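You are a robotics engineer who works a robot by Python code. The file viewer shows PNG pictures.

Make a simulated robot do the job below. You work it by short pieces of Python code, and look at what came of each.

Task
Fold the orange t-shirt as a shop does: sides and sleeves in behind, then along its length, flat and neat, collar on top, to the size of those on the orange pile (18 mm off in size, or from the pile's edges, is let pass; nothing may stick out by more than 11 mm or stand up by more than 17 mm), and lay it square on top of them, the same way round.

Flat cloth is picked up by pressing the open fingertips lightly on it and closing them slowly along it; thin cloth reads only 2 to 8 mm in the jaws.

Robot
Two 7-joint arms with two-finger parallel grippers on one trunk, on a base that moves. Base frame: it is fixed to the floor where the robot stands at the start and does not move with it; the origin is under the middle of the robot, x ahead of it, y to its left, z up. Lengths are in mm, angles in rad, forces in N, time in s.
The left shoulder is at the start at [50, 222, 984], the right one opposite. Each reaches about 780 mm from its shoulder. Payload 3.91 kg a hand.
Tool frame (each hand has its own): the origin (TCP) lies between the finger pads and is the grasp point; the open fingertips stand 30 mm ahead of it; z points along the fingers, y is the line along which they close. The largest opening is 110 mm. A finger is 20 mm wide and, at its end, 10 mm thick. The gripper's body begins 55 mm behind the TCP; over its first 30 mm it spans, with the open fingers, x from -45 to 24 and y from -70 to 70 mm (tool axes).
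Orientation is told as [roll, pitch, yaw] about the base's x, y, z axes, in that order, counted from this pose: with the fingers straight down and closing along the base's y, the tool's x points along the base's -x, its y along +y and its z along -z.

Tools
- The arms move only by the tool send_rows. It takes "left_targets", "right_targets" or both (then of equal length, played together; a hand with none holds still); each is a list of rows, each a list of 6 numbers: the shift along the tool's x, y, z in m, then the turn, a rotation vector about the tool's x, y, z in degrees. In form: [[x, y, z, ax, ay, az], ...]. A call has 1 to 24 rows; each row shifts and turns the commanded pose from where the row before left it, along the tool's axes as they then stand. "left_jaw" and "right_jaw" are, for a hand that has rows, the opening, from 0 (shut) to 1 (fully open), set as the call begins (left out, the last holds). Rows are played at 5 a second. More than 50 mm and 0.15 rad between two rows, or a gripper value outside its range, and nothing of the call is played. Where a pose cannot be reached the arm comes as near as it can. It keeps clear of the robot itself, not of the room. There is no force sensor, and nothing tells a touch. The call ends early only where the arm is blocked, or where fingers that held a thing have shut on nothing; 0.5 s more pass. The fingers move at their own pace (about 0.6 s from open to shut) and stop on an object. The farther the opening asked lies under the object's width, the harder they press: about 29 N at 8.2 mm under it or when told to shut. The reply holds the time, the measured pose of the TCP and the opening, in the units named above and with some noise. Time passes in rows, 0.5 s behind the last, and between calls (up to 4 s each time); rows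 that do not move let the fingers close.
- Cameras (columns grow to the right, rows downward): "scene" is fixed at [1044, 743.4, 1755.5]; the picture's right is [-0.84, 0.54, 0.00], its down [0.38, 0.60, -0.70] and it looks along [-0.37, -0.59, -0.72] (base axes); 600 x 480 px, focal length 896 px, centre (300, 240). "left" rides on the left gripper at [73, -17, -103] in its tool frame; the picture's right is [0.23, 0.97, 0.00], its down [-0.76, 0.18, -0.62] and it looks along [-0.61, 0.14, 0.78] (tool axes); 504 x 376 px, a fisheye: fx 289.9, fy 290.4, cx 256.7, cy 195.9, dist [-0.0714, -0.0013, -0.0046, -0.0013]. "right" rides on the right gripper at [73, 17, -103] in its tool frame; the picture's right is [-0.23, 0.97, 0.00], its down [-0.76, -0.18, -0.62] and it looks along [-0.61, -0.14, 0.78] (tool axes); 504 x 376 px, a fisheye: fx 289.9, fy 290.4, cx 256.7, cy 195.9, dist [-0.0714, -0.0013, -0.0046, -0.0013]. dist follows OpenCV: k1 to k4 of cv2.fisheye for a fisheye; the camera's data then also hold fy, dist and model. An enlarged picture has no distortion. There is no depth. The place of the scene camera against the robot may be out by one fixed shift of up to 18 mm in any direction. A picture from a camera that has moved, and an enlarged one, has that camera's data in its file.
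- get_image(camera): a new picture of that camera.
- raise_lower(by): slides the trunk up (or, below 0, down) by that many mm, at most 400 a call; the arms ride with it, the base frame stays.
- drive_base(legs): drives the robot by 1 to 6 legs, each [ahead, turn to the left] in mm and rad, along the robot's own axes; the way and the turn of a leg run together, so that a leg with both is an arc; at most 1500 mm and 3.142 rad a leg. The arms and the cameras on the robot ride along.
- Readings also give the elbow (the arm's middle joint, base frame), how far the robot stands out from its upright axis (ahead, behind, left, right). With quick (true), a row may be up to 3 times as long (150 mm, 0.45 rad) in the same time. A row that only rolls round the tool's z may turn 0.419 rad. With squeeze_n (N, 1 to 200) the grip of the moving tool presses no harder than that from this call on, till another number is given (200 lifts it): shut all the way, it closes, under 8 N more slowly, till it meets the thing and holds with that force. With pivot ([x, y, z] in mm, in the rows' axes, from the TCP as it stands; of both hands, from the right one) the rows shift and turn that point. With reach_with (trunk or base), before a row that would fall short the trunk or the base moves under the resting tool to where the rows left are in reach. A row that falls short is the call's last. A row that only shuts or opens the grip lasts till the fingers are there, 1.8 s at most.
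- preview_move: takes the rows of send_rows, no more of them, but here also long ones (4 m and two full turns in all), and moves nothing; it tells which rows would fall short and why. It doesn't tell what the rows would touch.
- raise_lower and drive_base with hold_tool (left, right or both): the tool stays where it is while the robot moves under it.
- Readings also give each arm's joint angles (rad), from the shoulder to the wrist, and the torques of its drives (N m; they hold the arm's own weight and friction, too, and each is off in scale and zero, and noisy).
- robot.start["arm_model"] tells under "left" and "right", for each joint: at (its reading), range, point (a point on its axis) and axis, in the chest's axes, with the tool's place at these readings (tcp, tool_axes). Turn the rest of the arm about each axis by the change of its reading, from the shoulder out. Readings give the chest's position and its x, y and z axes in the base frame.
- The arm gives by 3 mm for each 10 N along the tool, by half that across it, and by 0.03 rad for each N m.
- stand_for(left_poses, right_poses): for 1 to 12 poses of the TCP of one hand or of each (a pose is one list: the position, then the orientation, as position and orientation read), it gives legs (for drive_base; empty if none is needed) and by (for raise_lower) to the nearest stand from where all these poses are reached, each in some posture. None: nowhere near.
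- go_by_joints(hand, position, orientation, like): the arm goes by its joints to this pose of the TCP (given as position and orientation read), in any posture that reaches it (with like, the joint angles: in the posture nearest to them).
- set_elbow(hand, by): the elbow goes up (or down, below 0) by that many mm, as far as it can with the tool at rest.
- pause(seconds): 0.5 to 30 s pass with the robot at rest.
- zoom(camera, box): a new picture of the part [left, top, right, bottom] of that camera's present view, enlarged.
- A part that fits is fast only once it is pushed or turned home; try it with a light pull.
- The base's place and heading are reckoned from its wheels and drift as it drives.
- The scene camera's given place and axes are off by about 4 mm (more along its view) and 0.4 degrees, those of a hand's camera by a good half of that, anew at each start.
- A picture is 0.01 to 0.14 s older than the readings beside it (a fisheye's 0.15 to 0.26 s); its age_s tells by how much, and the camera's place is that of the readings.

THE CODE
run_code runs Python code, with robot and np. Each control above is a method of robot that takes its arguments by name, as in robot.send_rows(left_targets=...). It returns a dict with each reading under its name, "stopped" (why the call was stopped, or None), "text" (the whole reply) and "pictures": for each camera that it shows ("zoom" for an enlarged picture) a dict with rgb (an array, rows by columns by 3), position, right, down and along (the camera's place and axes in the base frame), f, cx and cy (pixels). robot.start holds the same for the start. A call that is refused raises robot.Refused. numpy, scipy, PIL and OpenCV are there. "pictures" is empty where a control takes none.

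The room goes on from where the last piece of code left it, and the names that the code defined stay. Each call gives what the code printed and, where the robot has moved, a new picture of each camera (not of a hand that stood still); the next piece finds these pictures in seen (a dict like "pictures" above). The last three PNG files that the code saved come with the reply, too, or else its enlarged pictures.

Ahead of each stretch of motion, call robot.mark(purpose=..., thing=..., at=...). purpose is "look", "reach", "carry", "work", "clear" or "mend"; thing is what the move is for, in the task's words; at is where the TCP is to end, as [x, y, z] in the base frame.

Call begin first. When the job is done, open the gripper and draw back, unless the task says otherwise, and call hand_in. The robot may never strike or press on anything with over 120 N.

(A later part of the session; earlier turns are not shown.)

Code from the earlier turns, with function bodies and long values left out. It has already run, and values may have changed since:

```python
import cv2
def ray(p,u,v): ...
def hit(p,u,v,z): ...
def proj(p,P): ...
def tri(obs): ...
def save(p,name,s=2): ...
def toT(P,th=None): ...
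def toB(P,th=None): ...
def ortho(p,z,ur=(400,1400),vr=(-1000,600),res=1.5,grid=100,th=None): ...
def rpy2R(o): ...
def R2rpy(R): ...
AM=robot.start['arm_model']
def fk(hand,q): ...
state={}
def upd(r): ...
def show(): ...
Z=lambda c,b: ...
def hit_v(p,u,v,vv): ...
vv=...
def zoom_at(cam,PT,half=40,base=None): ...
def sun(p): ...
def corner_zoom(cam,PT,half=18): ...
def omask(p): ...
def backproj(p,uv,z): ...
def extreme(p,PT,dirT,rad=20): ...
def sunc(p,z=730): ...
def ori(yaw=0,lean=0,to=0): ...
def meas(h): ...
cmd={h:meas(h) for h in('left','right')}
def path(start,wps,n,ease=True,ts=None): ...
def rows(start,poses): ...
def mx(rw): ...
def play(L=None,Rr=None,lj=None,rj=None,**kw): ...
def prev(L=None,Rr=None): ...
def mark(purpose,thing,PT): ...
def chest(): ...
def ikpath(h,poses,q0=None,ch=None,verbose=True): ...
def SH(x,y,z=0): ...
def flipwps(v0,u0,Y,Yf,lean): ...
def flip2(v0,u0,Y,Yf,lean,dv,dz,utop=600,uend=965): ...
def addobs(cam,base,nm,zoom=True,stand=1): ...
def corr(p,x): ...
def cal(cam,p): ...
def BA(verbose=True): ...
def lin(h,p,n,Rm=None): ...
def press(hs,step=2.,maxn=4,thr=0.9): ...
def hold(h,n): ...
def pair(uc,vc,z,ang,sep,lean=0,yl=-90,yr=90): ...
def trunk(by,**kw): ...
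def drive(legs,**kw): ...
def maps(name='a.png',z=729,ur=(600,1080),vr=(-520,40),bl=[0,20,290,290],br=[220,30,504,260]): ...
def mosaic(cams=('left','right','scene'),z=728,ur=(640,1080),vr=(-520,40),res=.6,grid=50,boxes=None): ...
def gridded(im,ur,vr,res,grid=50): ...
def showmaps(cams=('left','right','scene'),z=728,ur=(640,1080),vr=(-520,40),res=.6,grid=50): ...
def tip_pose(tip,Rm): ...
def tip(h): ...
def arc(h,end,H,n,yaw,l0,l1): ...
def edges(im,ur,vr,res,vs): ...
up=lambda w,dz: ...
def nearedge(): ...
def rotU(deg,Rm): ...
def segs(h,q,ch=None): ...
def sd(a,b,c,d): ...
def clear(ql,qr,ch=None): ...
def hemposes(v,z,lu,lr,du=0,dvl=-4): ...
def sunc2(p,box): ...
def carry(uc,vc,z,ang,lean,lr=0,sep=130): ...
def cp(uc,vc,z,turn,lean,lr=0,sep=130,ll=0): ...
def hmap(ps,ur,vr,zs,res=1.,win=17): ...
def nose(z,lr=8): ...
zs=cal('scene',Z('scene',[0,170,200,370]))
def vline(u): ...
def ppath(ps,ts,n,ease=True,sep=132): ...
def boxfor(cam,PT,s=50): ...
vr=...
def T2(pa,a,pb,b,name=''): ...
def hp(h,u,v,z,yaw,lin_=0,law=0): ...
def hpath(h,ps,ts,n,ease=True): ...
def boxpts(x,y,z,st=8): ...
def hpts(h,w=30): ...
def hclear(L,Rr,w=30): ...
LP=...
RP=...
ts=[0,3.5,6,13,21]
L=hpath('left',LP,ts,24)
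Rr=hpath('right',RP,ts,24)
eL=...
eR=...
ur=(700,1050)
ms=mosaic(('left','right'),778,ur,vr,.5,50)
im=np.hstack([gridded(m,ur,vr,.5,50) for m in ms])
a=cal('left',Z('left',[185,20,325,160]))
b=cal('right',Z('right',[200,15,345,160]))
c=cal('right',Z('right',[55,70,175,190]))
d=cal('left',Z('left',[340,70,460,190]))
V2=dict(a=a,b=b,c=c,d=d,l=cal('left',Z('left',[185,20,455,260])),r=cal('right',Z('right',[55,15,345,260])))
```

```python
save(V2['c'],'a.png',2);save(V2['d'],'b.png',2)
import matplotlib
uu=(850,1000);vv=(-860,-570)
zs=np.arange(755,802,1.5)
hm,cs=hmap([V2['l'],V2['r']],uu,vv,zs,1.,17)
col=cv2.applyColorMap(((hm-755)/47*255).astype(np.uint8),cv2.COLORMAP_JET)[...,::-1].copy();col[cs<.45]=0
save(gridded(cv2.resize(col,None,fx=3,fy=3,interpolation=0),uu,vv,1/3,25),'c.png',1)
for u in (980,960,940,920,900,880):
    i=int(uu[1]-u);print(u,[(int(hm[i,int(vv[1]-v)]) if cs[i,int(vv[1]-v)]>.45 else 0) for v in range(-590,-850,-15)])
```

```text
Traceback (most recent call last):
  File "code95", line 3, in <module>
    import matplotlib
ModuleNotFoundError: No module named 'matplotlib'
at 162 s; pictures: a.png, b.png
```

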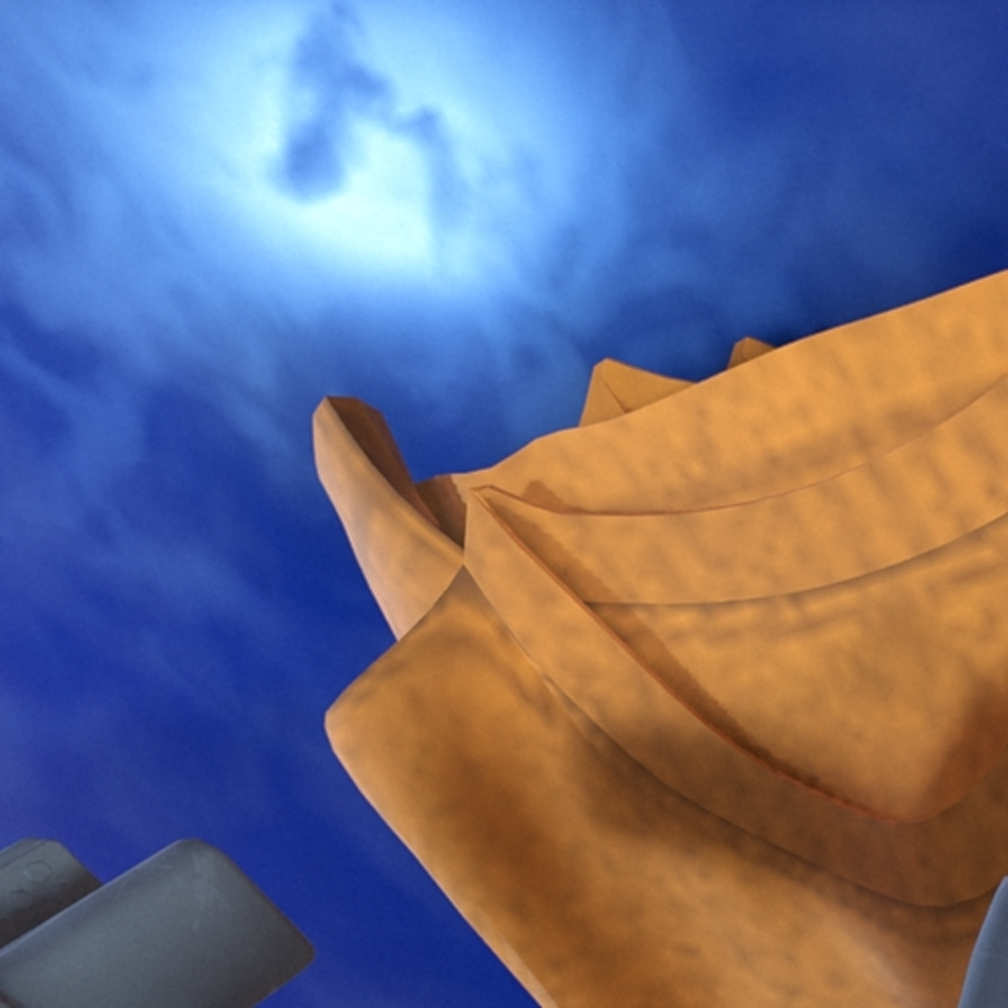

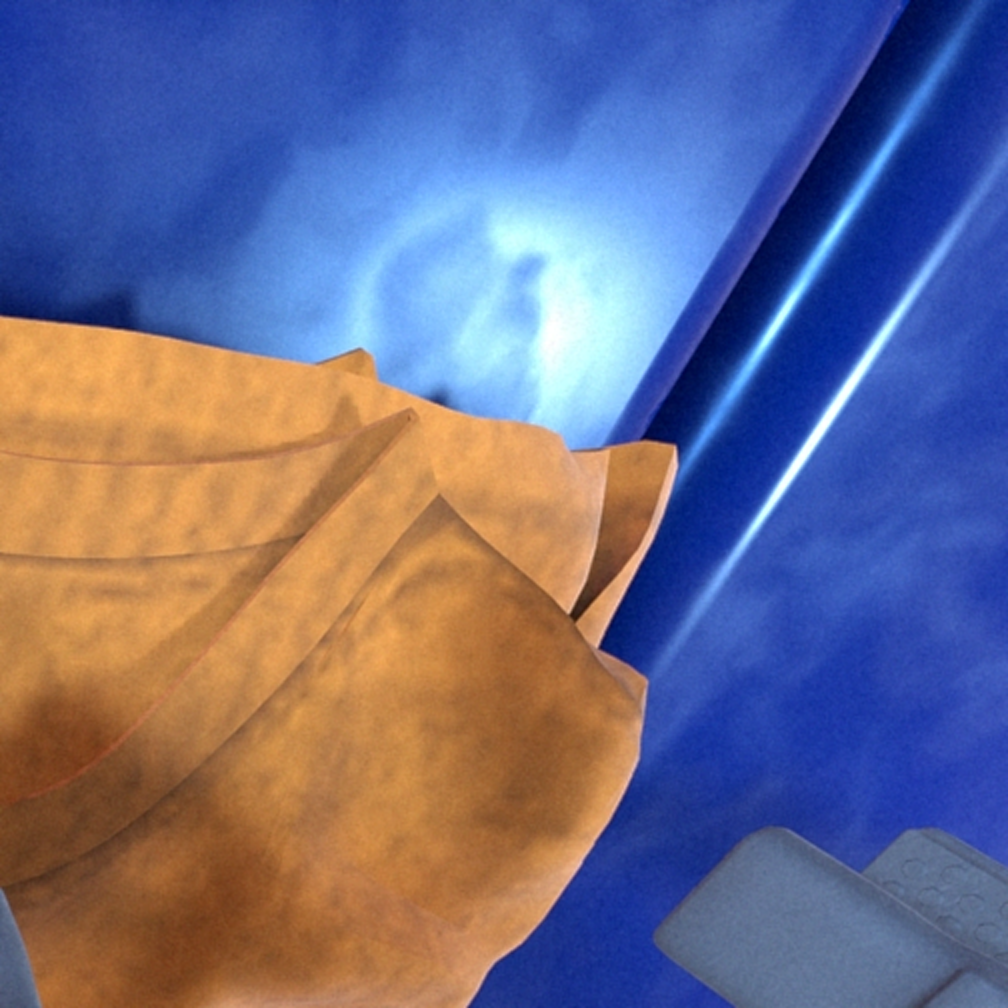

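```python
a,b,c,d=[V2[k] for k in 'abcd']
T2(a,(538,216),c,(328,398),'flapL corner')
T2(a,(712,455),c,(477,489),'collar L')
T2(a,(612,533),c,(465,563),'neck L')
T2(a,(307,682),c,(326,715),'shoulder L')
T2(a,(768,336),c,(606,359),'pile collar L')
T2(b,(132,372),d,(360,349),'pile collar R')
T2(b,(21,462),d,(411,410),'collar R')
T2(b,(119,538),d,(440,494),'neck R')
T2(b,(713,232),d,(674,445),'hem loop R')
T2(b,(550,309),d,(555,430),'hem R')
T2(b,(570,675),d,(646,684),'shoulder R')
T2(b,(540,660),d,(598,651),'shoulder R2')
uu=(850,1000);vv=(-860,-570)
zs=np.arange(755,802,1.5)
hm,cs=hmap([V2['l'],V2['r']],uu,vv,zs,1.,17)
print('   ',list(range(-590,-850,-15)))
for u in (980,960,940,920,900,880):
    i=int(uu[1]-u);print(u,[(int(hm[i,int(vv[1]-v)]) if cs[i,int(vv[1]-v)]>.45 else 0) for v in range(-590,-850,-15)])
```

```text
flapL corner [ 990.7 -615.3  770.4] [array([-0.2,  1.5]), array([-0.5, -0.9])]
collar L [ 973.6 -640.   775.1] [array([ 0.1, -0.2]), array([0.1, 0.1])]
neck L [ 963.1 -630.6  775.7] [array([ 0.1, -0.2]), array([0.1, 0.2])]
shoulder L [ 943.8 -597.3  787.1] [array([ 0.8, -5.3]), array([1.2, 3.3])]
pile collar L [ 986.5 -652.4  750.7] [array([ 0.2, -0.4]), array([0.1, 0.3])]
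pile collar R [ 990.4 -757.9  750. ] [array([0.6, 2. ]), array([ 0.8, -1.5])]
collar R [ 984.1 -750.7  774.2] [array([0.5, 1.6]), array([ 0.6, -1.2])]
neck R [ 973.9 -761.8  776.9] [array([0.4, 1.6]), array([ 0.6, -1.1])]
hem loop R [ 990.4 -833.2  752.1] [array([0.3, 3.1]), array([ 1.1, -1.7])]
hem R [ 986.8 -812.4  745.2] [array([0.2, 0.8]), array([ 0.3, -0.5])]
shoulder R [ 952.9 -815.6  787. ] [array([-0.4, -3.3]), array([-0.8,  2. ])]
shoulder R2 [ 954.3 -811.   779.2] [array([-1. , -7.1]), array([-1.8,  4.5])]
    [-590, -605, -620, -635, -650, -665, -680, -695, -710, -725, -740, -755, -770, -785, -800, -815, -830, -845]
980 [780, 0, 773, 764, 0, 780, 768, 774, 774, 773, 801, 761, 798, 785, 762, 0, 0, 770]
960 [756, 791, 774, 0, 774, 770, 770, 776, 776, 770, 773, 786, 779, 777, 0, 767, 756, 756]
940 [0, 789, 785, 779, 773, 770, 768, 768, 770, 773, 761, 0, 0, 0, 797, 0, 773, 0]
920 [789, 789, 765, 779, 776, 795, 777, 777, 773, 780, 0, 0, 785, 0, 767, 794, 780, 780]
900 [786, 788, 792, 779, 779, 771, 783, 0, 0, 0, 0, 0, 0, 0, 788, 791, 791, 774]
880 [782, 0, 789, 0, 779, 773, 0, 0, 0, 0, 0, 794, 0, 0, 0, 0, 789, 767]
at 162 s; pictures: none, as the robot has not moved
```

```python
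print(backproj(c,[[745/2,338/2]],736),backproj(c,[[606/2,359/2]],750.7))
cur={'left':LP[-1],'right':RP[-1]}
def go(LPs=None,RPs=None,ts=None,n=6,lj=None,rj=None,purpose='mend',thing='orange t-shirt',ease=True,dry=False,**kw):
    ts=ts or list(range(len(LPs or RPs)+1))
    L=hpath('left',[cur['left']]+LPs,ts,n,ease) if LPs else None
    Rr=hpath('right',[cur['right']]+RPs,ts,n,ease) if RPs else None
    for h,p in(('left',L),('right',Rr)):
        if p: print(h,'max step',mx(rows(cmd[h],p)),end=' ')
    hc=hclear(L or hold('left',n),Rr or hold('right',n),max(lj or 0,rj or 0,10));print('hand clearance',hc.min())
    rp=prev(L,Rr)
    if dry or 'every row' not in rp['text'] or hc.min()<12: return None
    mark(purpose,thing,(L or Rr)[-1][0])
    r=play(L,Rr,lj,rj,**kw)
    if LPs:cur['left']=list(LPs[-1])
    if RPs:cur['right']=list(RPs[-1])
    return r
def view(z=775,ur=(720,1040),vr=(-880,-550),res=.45):
    ms=mosaic(('left','right'),z,ur,vr,res,50)
    save(np.hstack([gridded(m,ur,vr,res,50) for m in ms]),'c.png',1)
r=go([[924,-613,805,-180,8,6],[920,-614,778.5,-181,6,5]],[[932,-803,805,180,8,6],[929,-802,778.5,180,6,5]],[0,3,7],7,38,38,'mend','orange t-shirt: pinch the chest half at its shoulders')
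a=cal('left',Z('left',[170,40,350,220]));b=cal('right',Z('right',[160,40,340,220]))
save(np.hstack([a['rgb'],b['rgb']]),'a.png',1.4)
```

```text
[[ 984.59969083 -668.44813178  736.        ]] [[ 986.55497635 -652.4266489   750.7       ]]
left max step (np.float64(10.9), np.float64(0.034)) right max step (np.float64(10.6), np.float64(0.029)) hand clearance 66
every row is in reach
left T [ 918.  -611.4  809.1] err [ 0.6 -0.5  0.9] ang 0.32 w 37.0 tq [15.87, -0.51, 4.99, 1.4, 0.03, 0.22, 0.0]
right T [ 927.5 -805.3  808.5] err [ 1.1 -0.2  0.3] ang 0.22 w 36.6 tq [11.25, -0.17, 8.37, -0.61, -0.02, 0.15, 0.0]
at 164 s; pictures: scene, right, left, a.png
```

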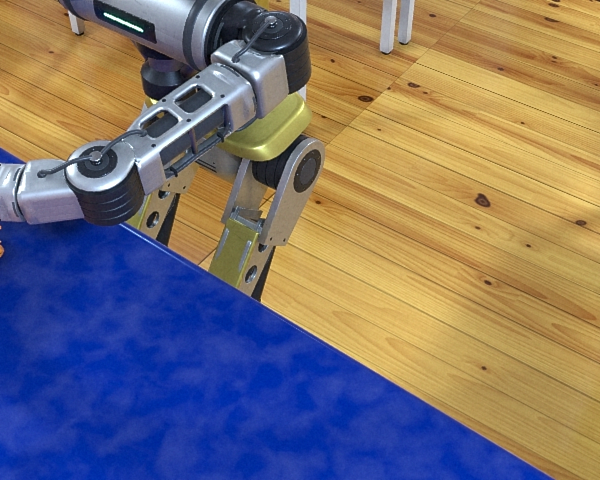

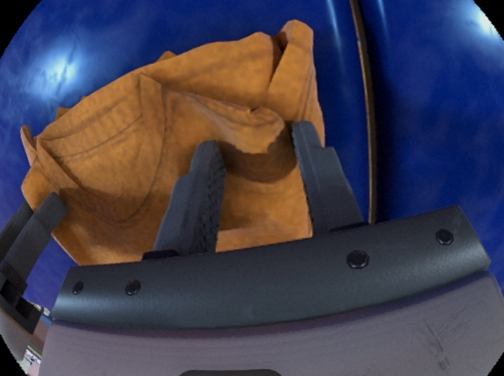

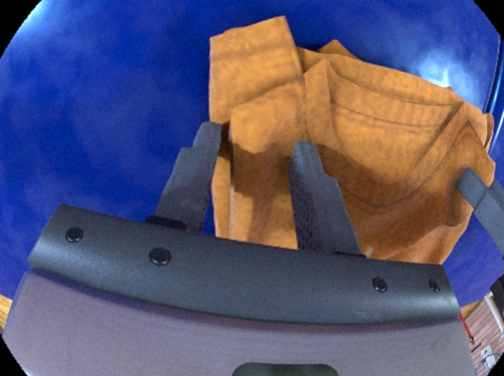

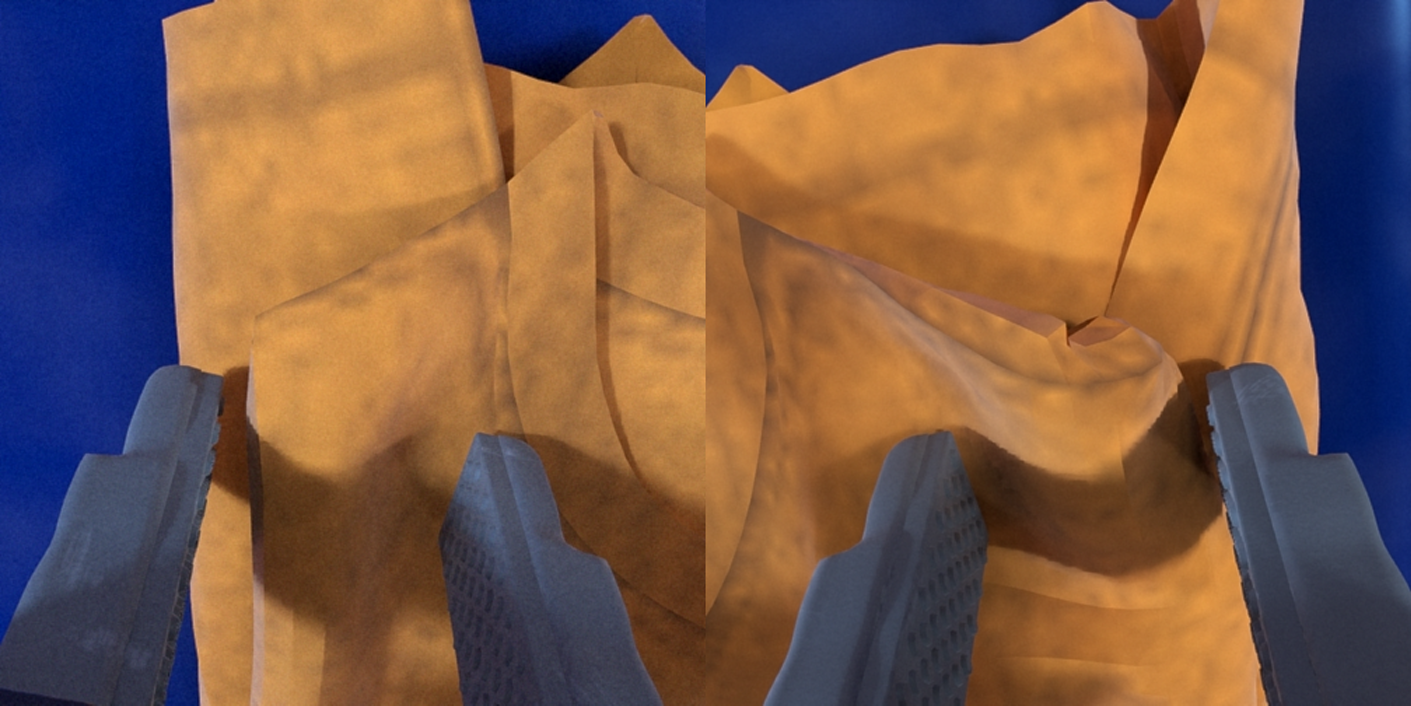

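```python
r=go([[920,-613,776.5,-181,6,5]],[[929,-802,777.5,180,6,5]],[0,1],6,0,0,'mend','orange t-shirt: pinch the chest half at its shoulders',squeeze_n=7)
a=cal('left',Z('left',[170,20,370,220]));b=cal('right',Z('right',[140,20,340,220]))
save(np.hstack([a['rgb'],b['rgb']]),'a.png',1.4)
```

```text
left max step (np.float64(0.5), np.float64(0.0)) right max step (np.float64(0.2), np.float64(0.0)) hand clearance 66
every row is in reach
left T [ 918.  -610.4  807.2] err [ 0.6 -0.6  1. ] ang 0.16 w 4.6 tq [14.3, 0.4, 5.17, 1.09, -0.07, -0.19, 0.01]
right T [ 927.2 -804.7  808. ] err [0.8 0.4 0.8] ang 0.38 w 6.9 tq [11.54, 0.43, 7.63, -1.12, -0.39, -0.09, -0.06]
at 168 s; pictures: scene, right, left, a.png
```

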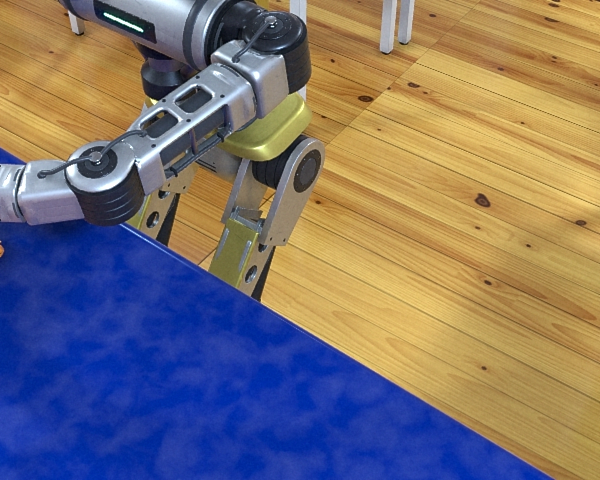

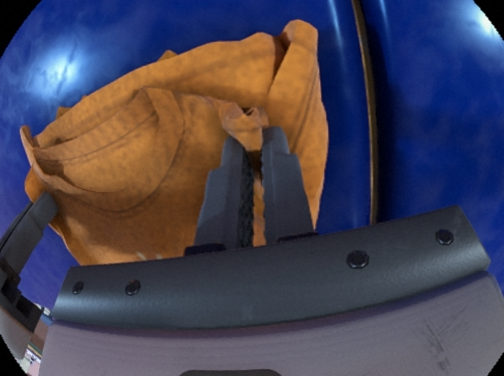

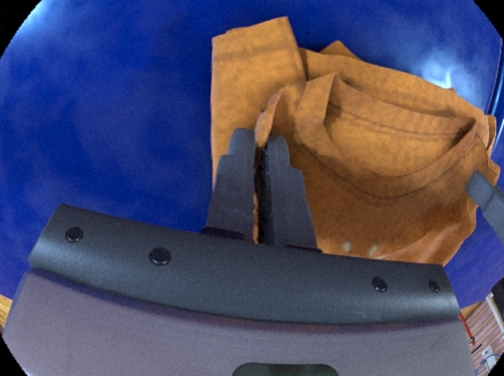

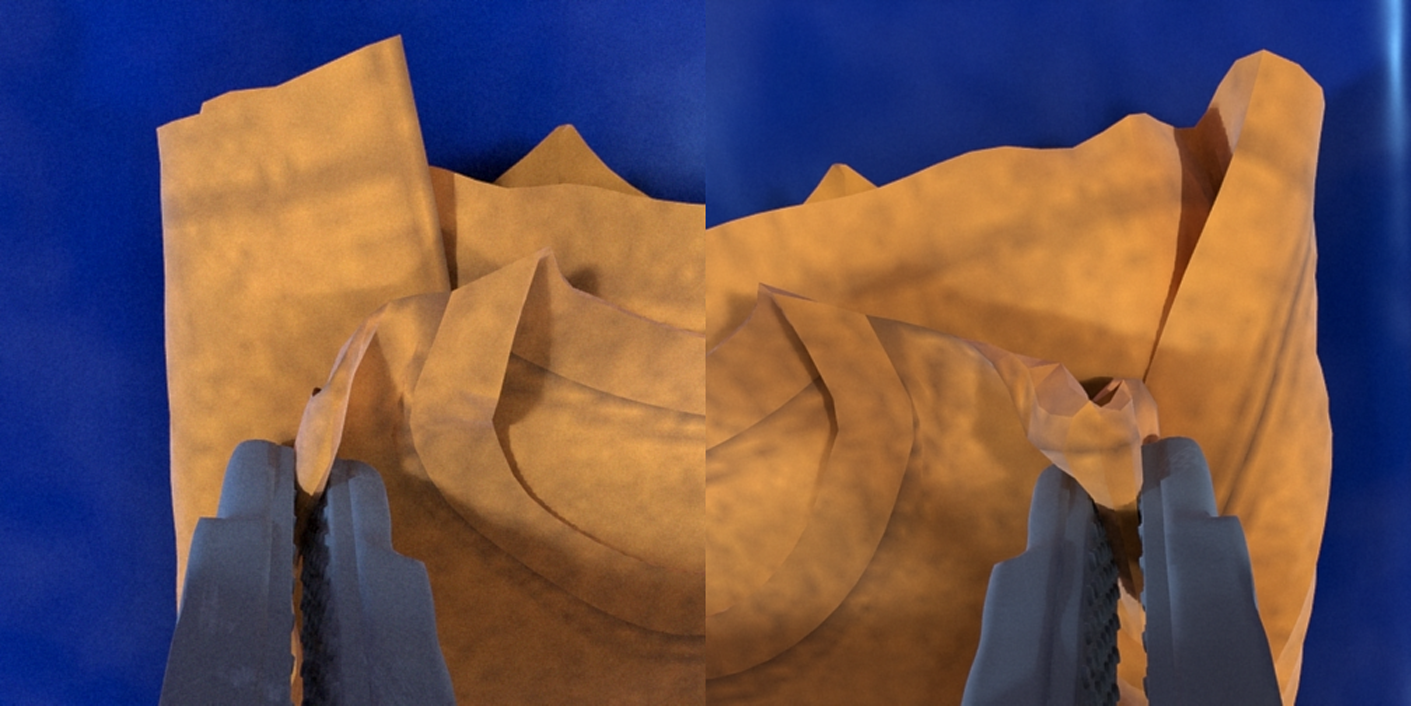

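```python
r=go([[917,-616,795,-181,7,4],[872,-619,835,-181,10,0]],[[926,-802,796,180,7,4],[880,-805,835,180,10,0]],[0,3,9],9,0,0,'mend','orange t-shirt: lift the chest half off the hem',squeeze_n=16)
a=cal('left',Z('left',[150,0,400,220]));b=cal('right',Z('right',[110,0,360,220]))
save(np.hstack([a['rgb'],b['rgb']]),'a.png',1.4)
view(765)
```

```text
left max step (np.float64(12.6), np.float64(0.018)) right max step (np.float64(12.7), np.float64(0.018)) hand clearance 67
every row is in reach
left T [ 872.8 -614.7  865.2] err [ 0.8 -0.9  0.7] ang 0.17 w 4.0 tq [14.22, -0.51, 5.59, 0.95, 0.07, -0.1, 0.02]
right T [ 880.8 -810.3  864.4] err [ 0.8 -0.1 -0.1] ang 0.29 w 5.0 tq [10.68, -0.81, 8.64, -1.18, 0.01, -0.21, -0.08]
at 170 s; pictures: scene, right, left, a.png, c.png
```

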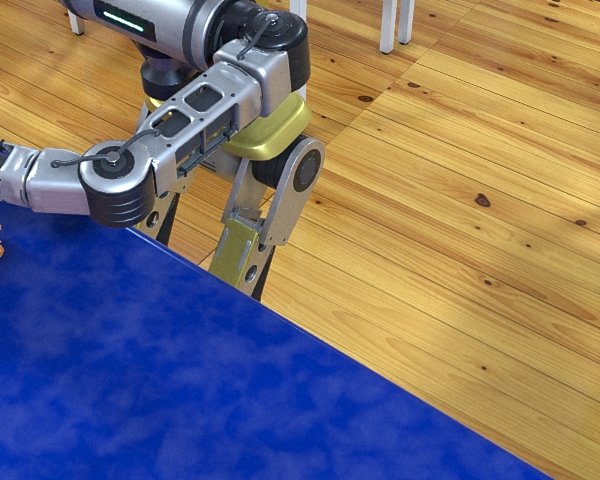

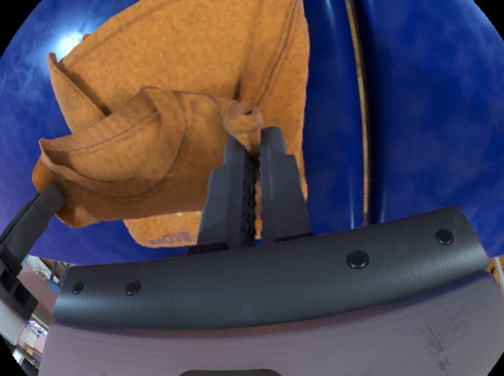

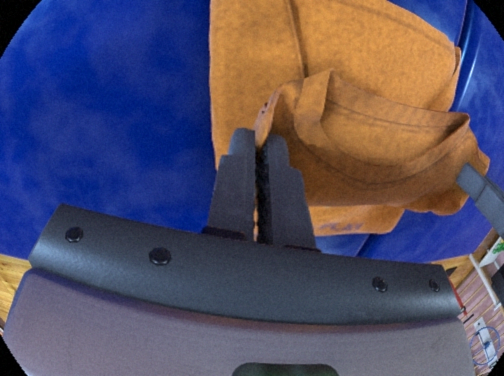

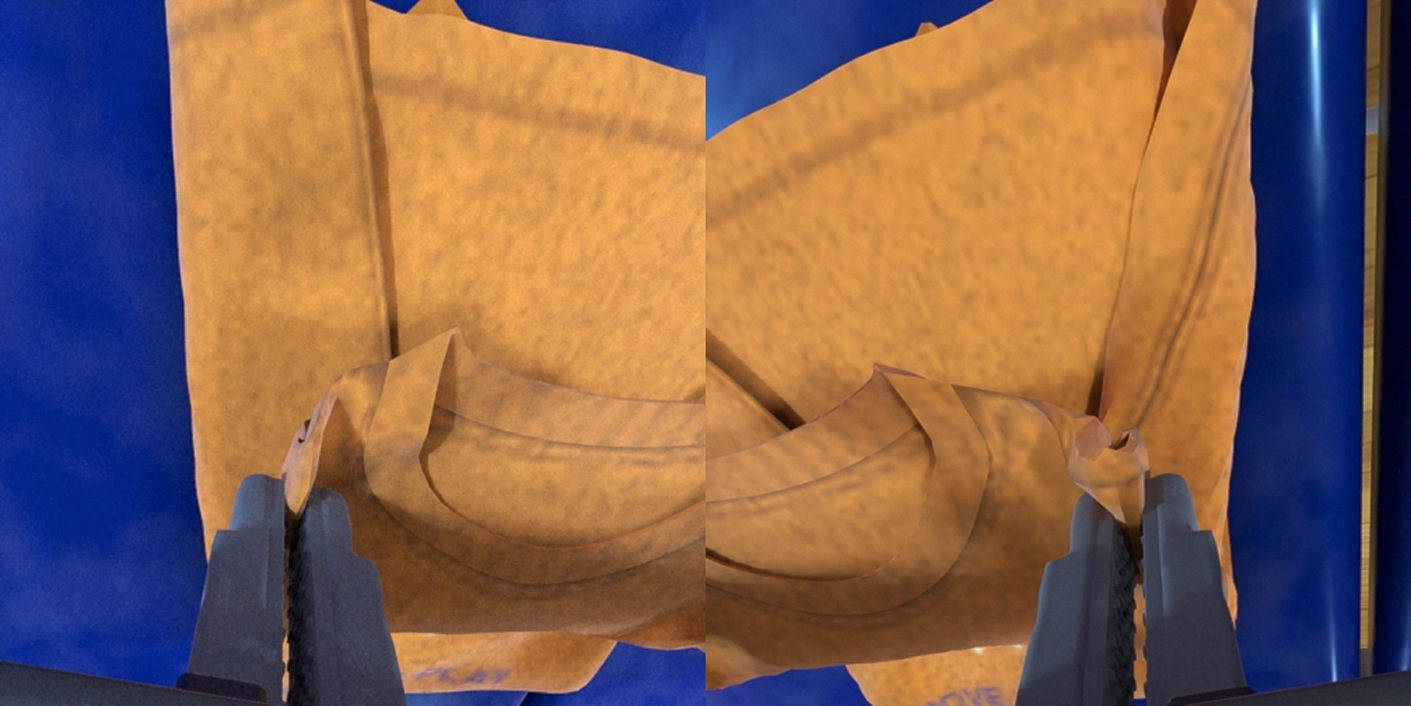

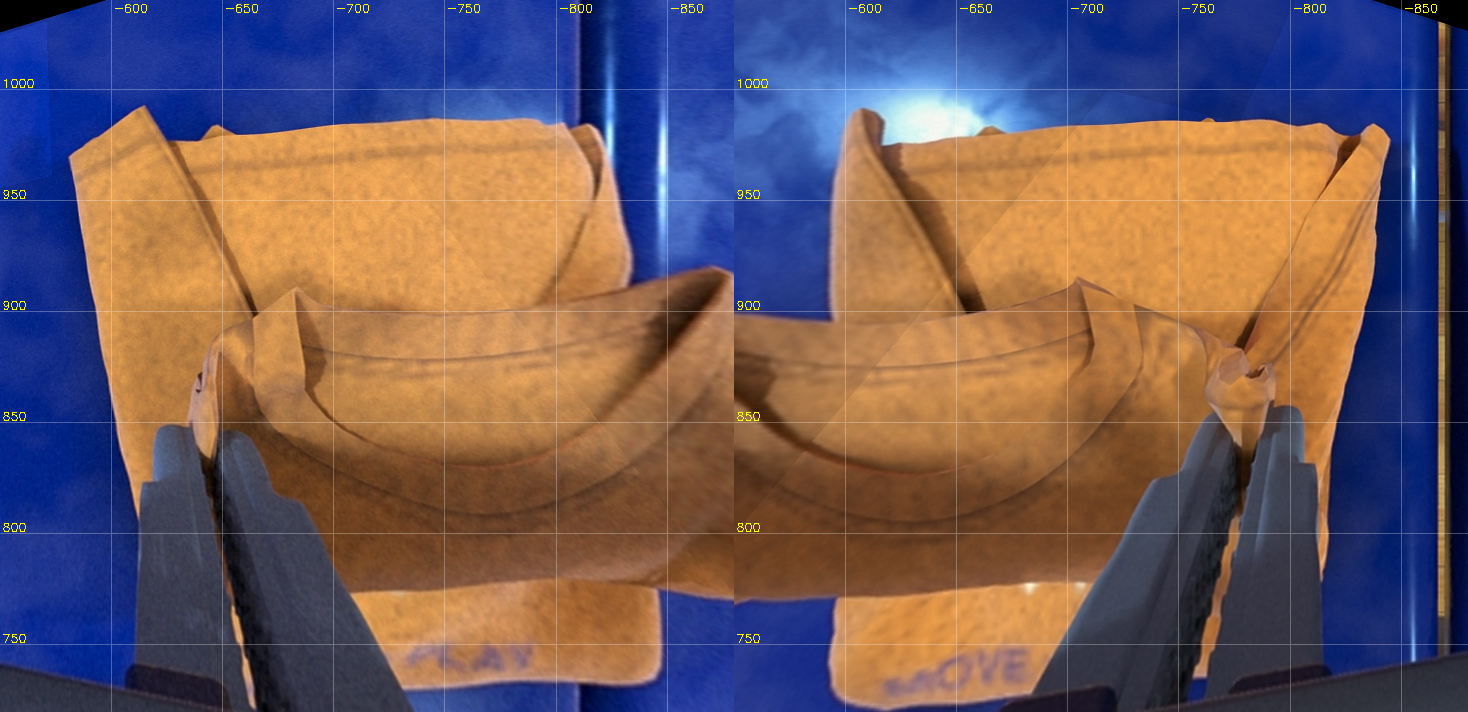

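```python
V3=dict(l=cal('left',Z('left',[200,0,470,200])),r=cal('right',Z('right',[40,0,320,200])),
 l1=cal('left',Z('left',[200,0,340,120])),r1=cal('right',Z('right',[40,10,160,130])),l2=cal('left',Z('left',[360,0,480,120])),r2=cal('right',Z('right',[190,0,320,120])))
uu=(880,1000);vv=(-860,-570)
zs=np.arange(738,790,1.)
hm,cs=hmap([V3['l'],V3['r']],uu,vv,zs,1.,25)
print('   ',list(range(-590,-850,-15)))
for u in (975,960,945,930,915):
    i=int(uu[1]-u);print(u,[(int(hm[i,int(vv[1]-v)]) if cs[i,int(vv[1]-v)]>.4 else 0) for v in range(-590,-850,-15)])
save(np.hstack([V3['l1']['rgb'],V3['r1']['rgb']]),'a.png',1.45);save(np.hstack([V3['l2']['rgb'],V3['r2']['rgb']]),'b.png',1.45)
for k in 'lr': print(toT(np.array(V3[k]['position'])))
```

```text
[-590, -605, -620, -635, -650, -665, -680, -695, -710, -725, -740, -755, -770, -785, -800, -815, -830, -845]
975 [0, 0, 0, 0, 0, 747, 761, 763, 760, 760, 755, 773, 753, 764, 767, 0, 0, 0]
960 [0, 0, 774, 773, 768, 768, 768, 768, 768, 768, 768, 768, 768, 769, 769, 0, 744, 772]
945 [759, 0, 773, 773, 767, 767, 767, 767, 767, 767, 767, 767, 768, 768, 770, 0, 0, 773]
930 [761, 764, 771, 772, 772, 767, 767, 767, 767, 767, 767, 767, 768, 769, 770, 750, 761, 774]
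915 [763, 764, 771, 773, 771, 771, 767, 0, 0, 767, 767, 767, 767, 769, 770, 750, 762, 762]
[ 943.16627965 -580.94250448  962.37520557]
[ 949.47613988 -842.51315207  957.63204756]
at 170 s; pictures: a.png, b.png
```

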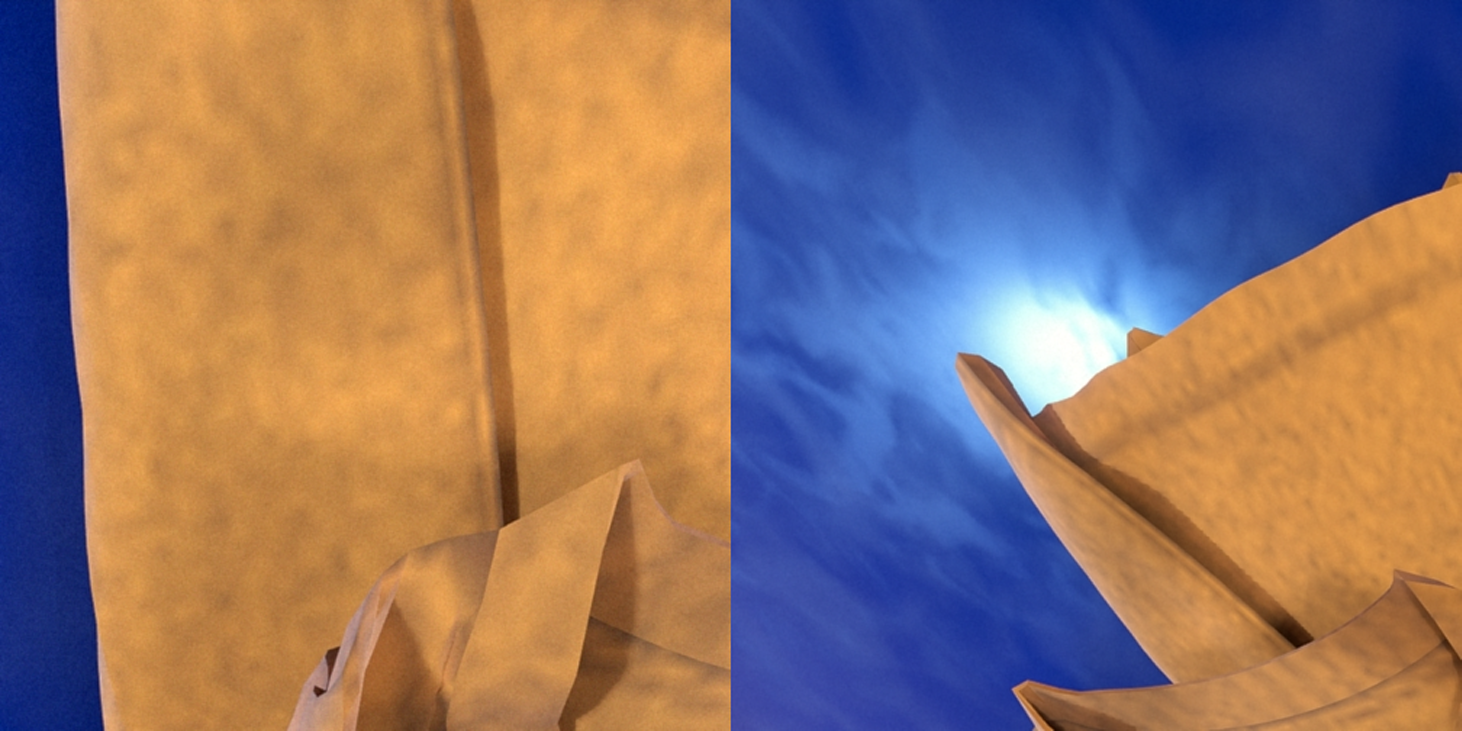

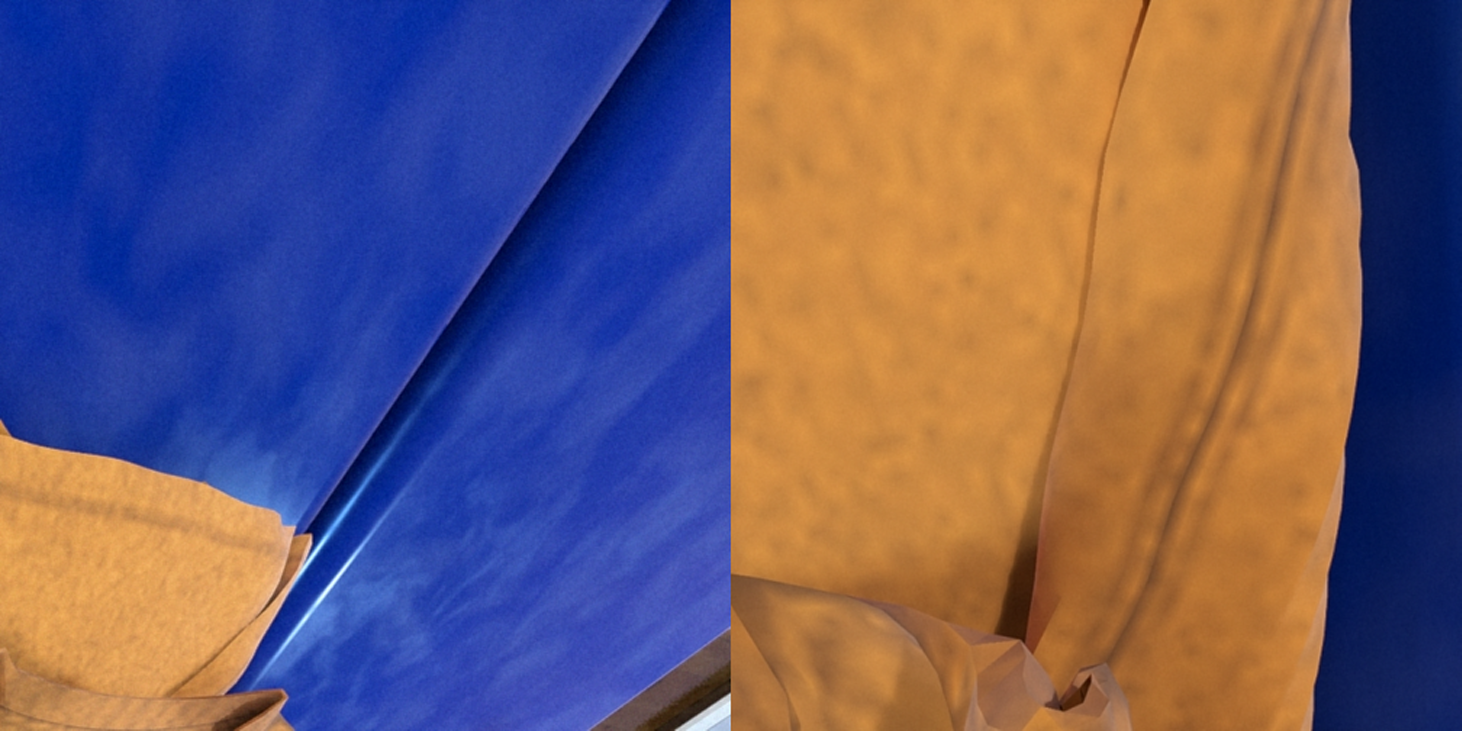

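```python
r=go([[840,-620,836,-181,12,6],[812,-622,826,-181,16,12]],[[846,-806,834,180,10,5],[816,-808,815,180,10,10]],[0,4,8],8,0,0,'mend','orange t-shirt: hold the chest half back')
view(770,(700,1020))
```

```text
left max step (np.float64(11.1), np.float64(0.039)) right max step (np.float64(11.6), np.float64(0.029)) hand clearance 78
every row is in reach
left T [ 806.6 -614.6  855.2] err [ 0.6 -0.9  1. ] ang 0.31 w 4.0 tq [12.76, -0.58, 6.94, 1.11, -0.06, 0.0, -0.01]
right T [ 810.9 -813.3  843.8] err [ 0.  -0.1 -0.3] ang 0.19 w 5.0 tq [7.23, -0.72, 8.15, -0.61, -0.18, -0.05, -0.05]
at 174 s; pictures: scene, right, left, c.png
```

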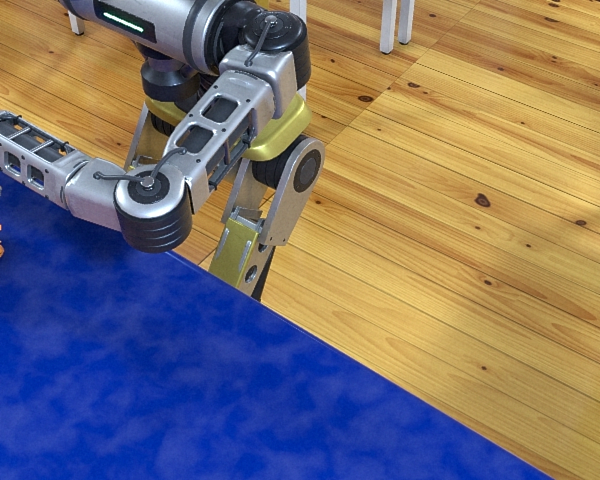

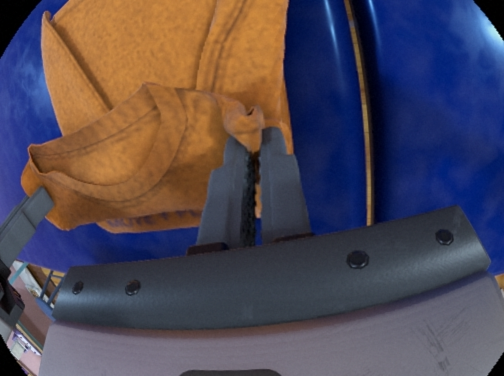

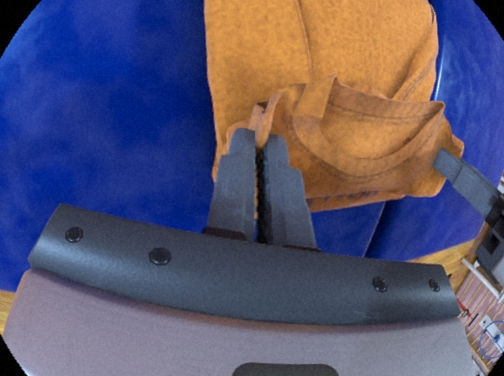

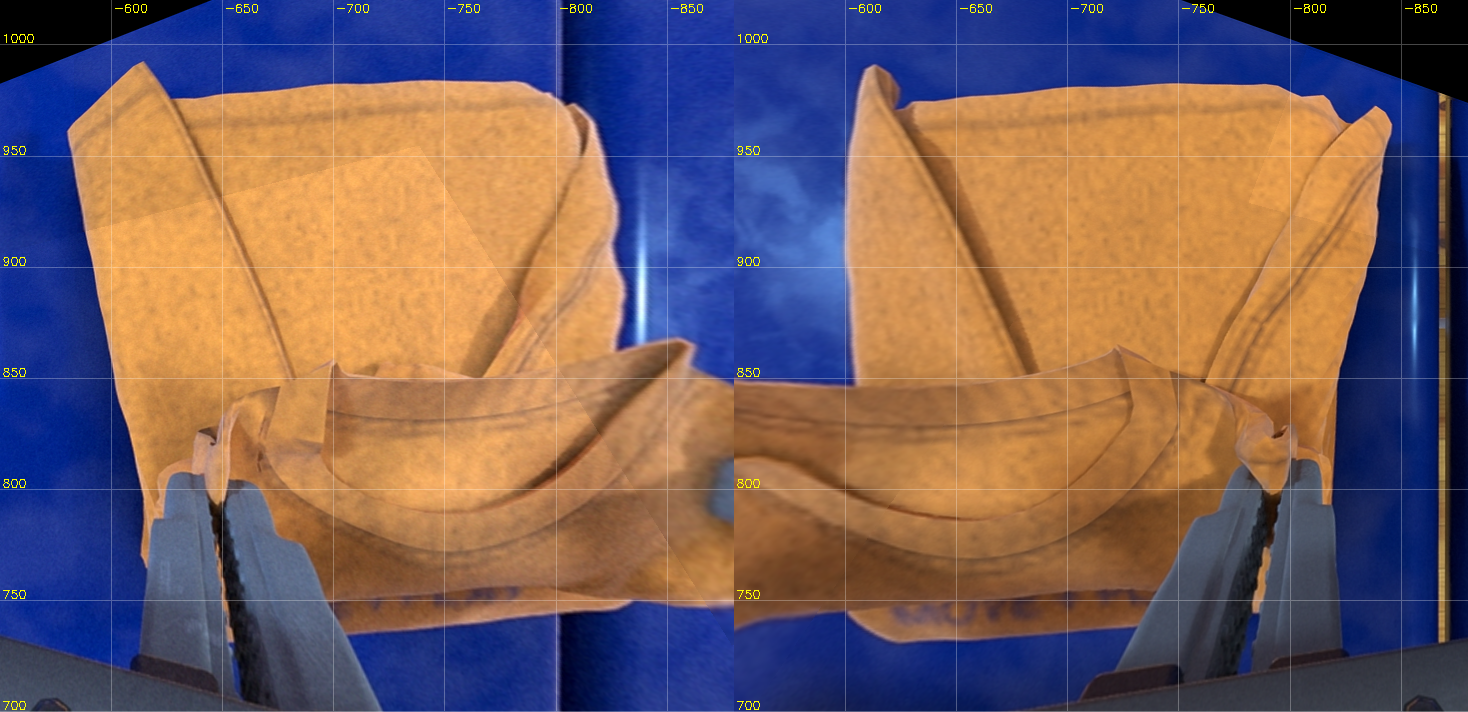

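```python
r=go(None,[[816,-808,806,180,10,10]],None,2,None,0,'mend','orange t-shirt: set the right shoulder down')
r=go([[812,-622,826,-181,17,12],[812,-622,826,-181,20,13],[812,-622,826,-181,28,15],[812,-622,826,-181,30,15]],
     [[816,-808,808,180,10,10],[822,-810,835,180,8,8],[880,-812,825,180,3,3],[900,-811,795,180,2,0]],[0,2,5,9,12],12,0,22,'mend','orange t-shirt: reach for the right hem flap')
view(770,(720,1020))
```

```text
right max step (np.float64(4.5), np.float64(0.0)) hand clearance 90
every row is in reach
right T [ 811.6 -813.3  835.3] err [ 0.8 -0.1  0.2] ang 0.24 w 5.0 tq [7.55, -0.5, 7.96, -0.57, -0.33, 0.11, -0.05]
left max step (np.float64(1.7), np.float64(0.057)) right max step (np.float64(24.2), np.float64(0.047)) hand clearance 91
every row is in reach
left T [ 805.8 -607.7  852.3] err [ 0.6 -0.7  1.2] ang 0.31 w 4.0 tq [12.91, -0.72, 6.74, 1.52, -0.14, 0.47, 0.0]
right T [ 900.  -812.3  825. ] err [-0.  -0.2  0. ] ang 0.2 w 22.1 tq [11.46, -0.23, 8.3, -0.43, -0.14, 0.1, -0.02]
at 178 s; pictures: scene, right, left, c.png
```

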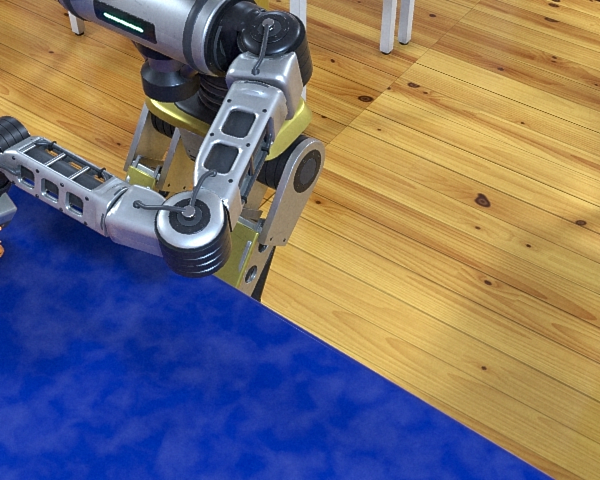

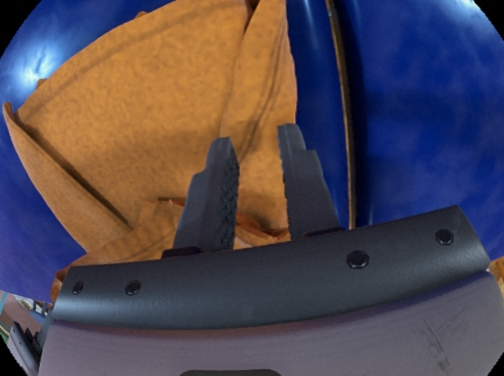

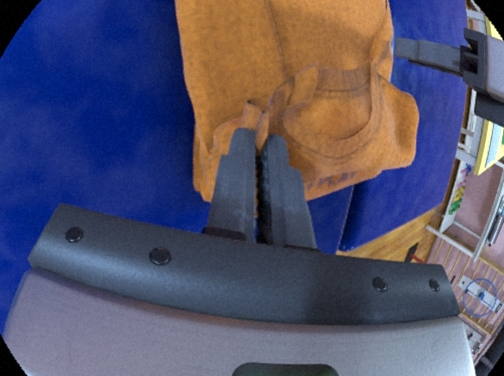

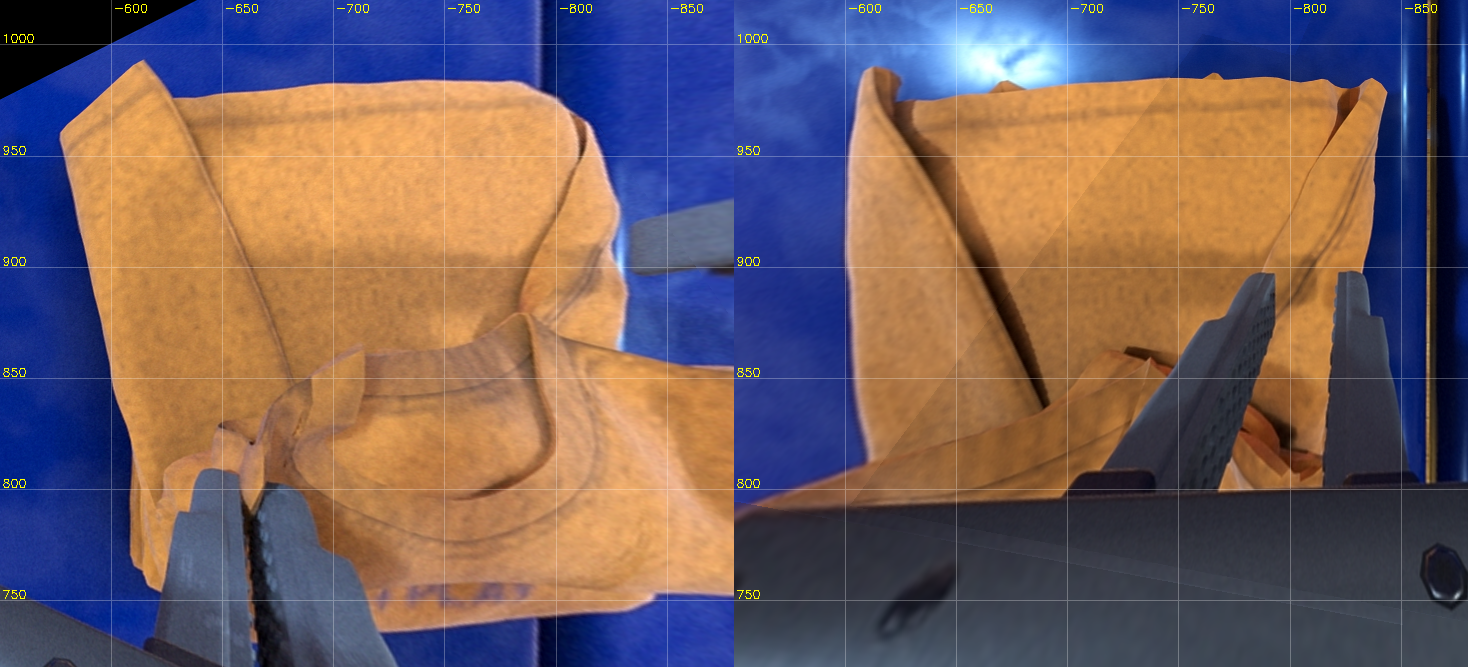

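```python
r=go(None,[[903,-813,777,180,2,0],[903,-810,769,180,2,0],[904,-798,768.7,180,2,0],[907,-768,768.7,180,2,0]],[0,3,5,7,12],12,None,2,'mend','orange t-shirt: stroke the right hem flap inward')
view(770,(720,1020))
```

```text
right max step (np.float64(8.9), np.float64(0.0)) hand clearance 78
every row is in reach
right T [ 907.6 -769.4  798.8] err [ 0.6 -0.4  0.1] ang 0.26 w 0.0 tq [11.94, -0.14, 7.85, -0.3, 0.3, 0.19, -0.05]
at 181 s; pictures: scene, right, c.png
```

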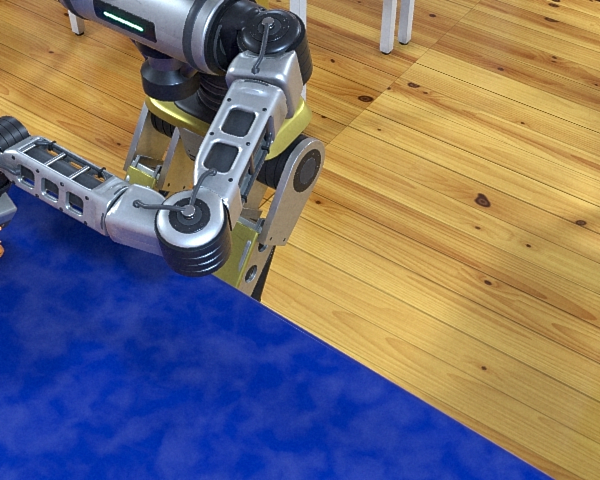

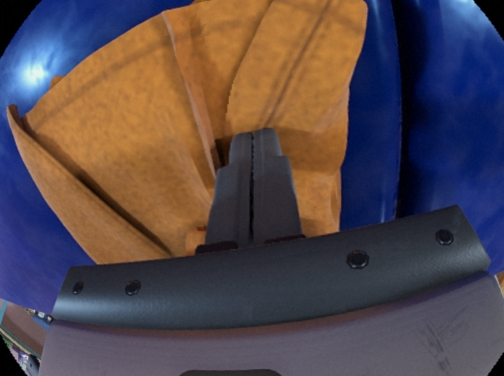

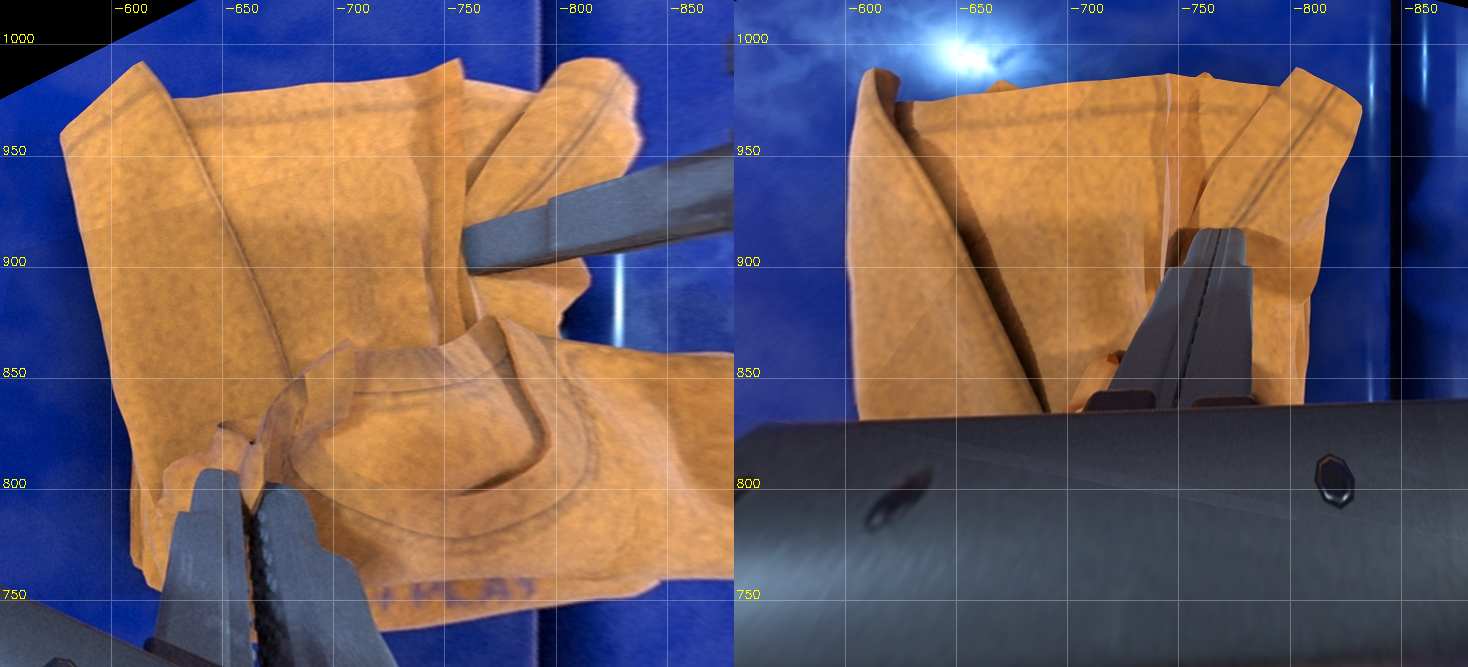

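```python
a=cal('right',Z('right',[140,0,380,160]));b=cal('left',Z('left',[300,0,420,100]))
save(a,'a.png',2);save(b,'b.png',2)
print(toT(np.array(a['position'])),toT(np.array(b['position'])))
```

```text
[ 976.30045224 -788.49818596  895.74437069] [ 852.86686904 -543.39117815  948.56254606]
at 181 s; pictures: a.png, b.png
```

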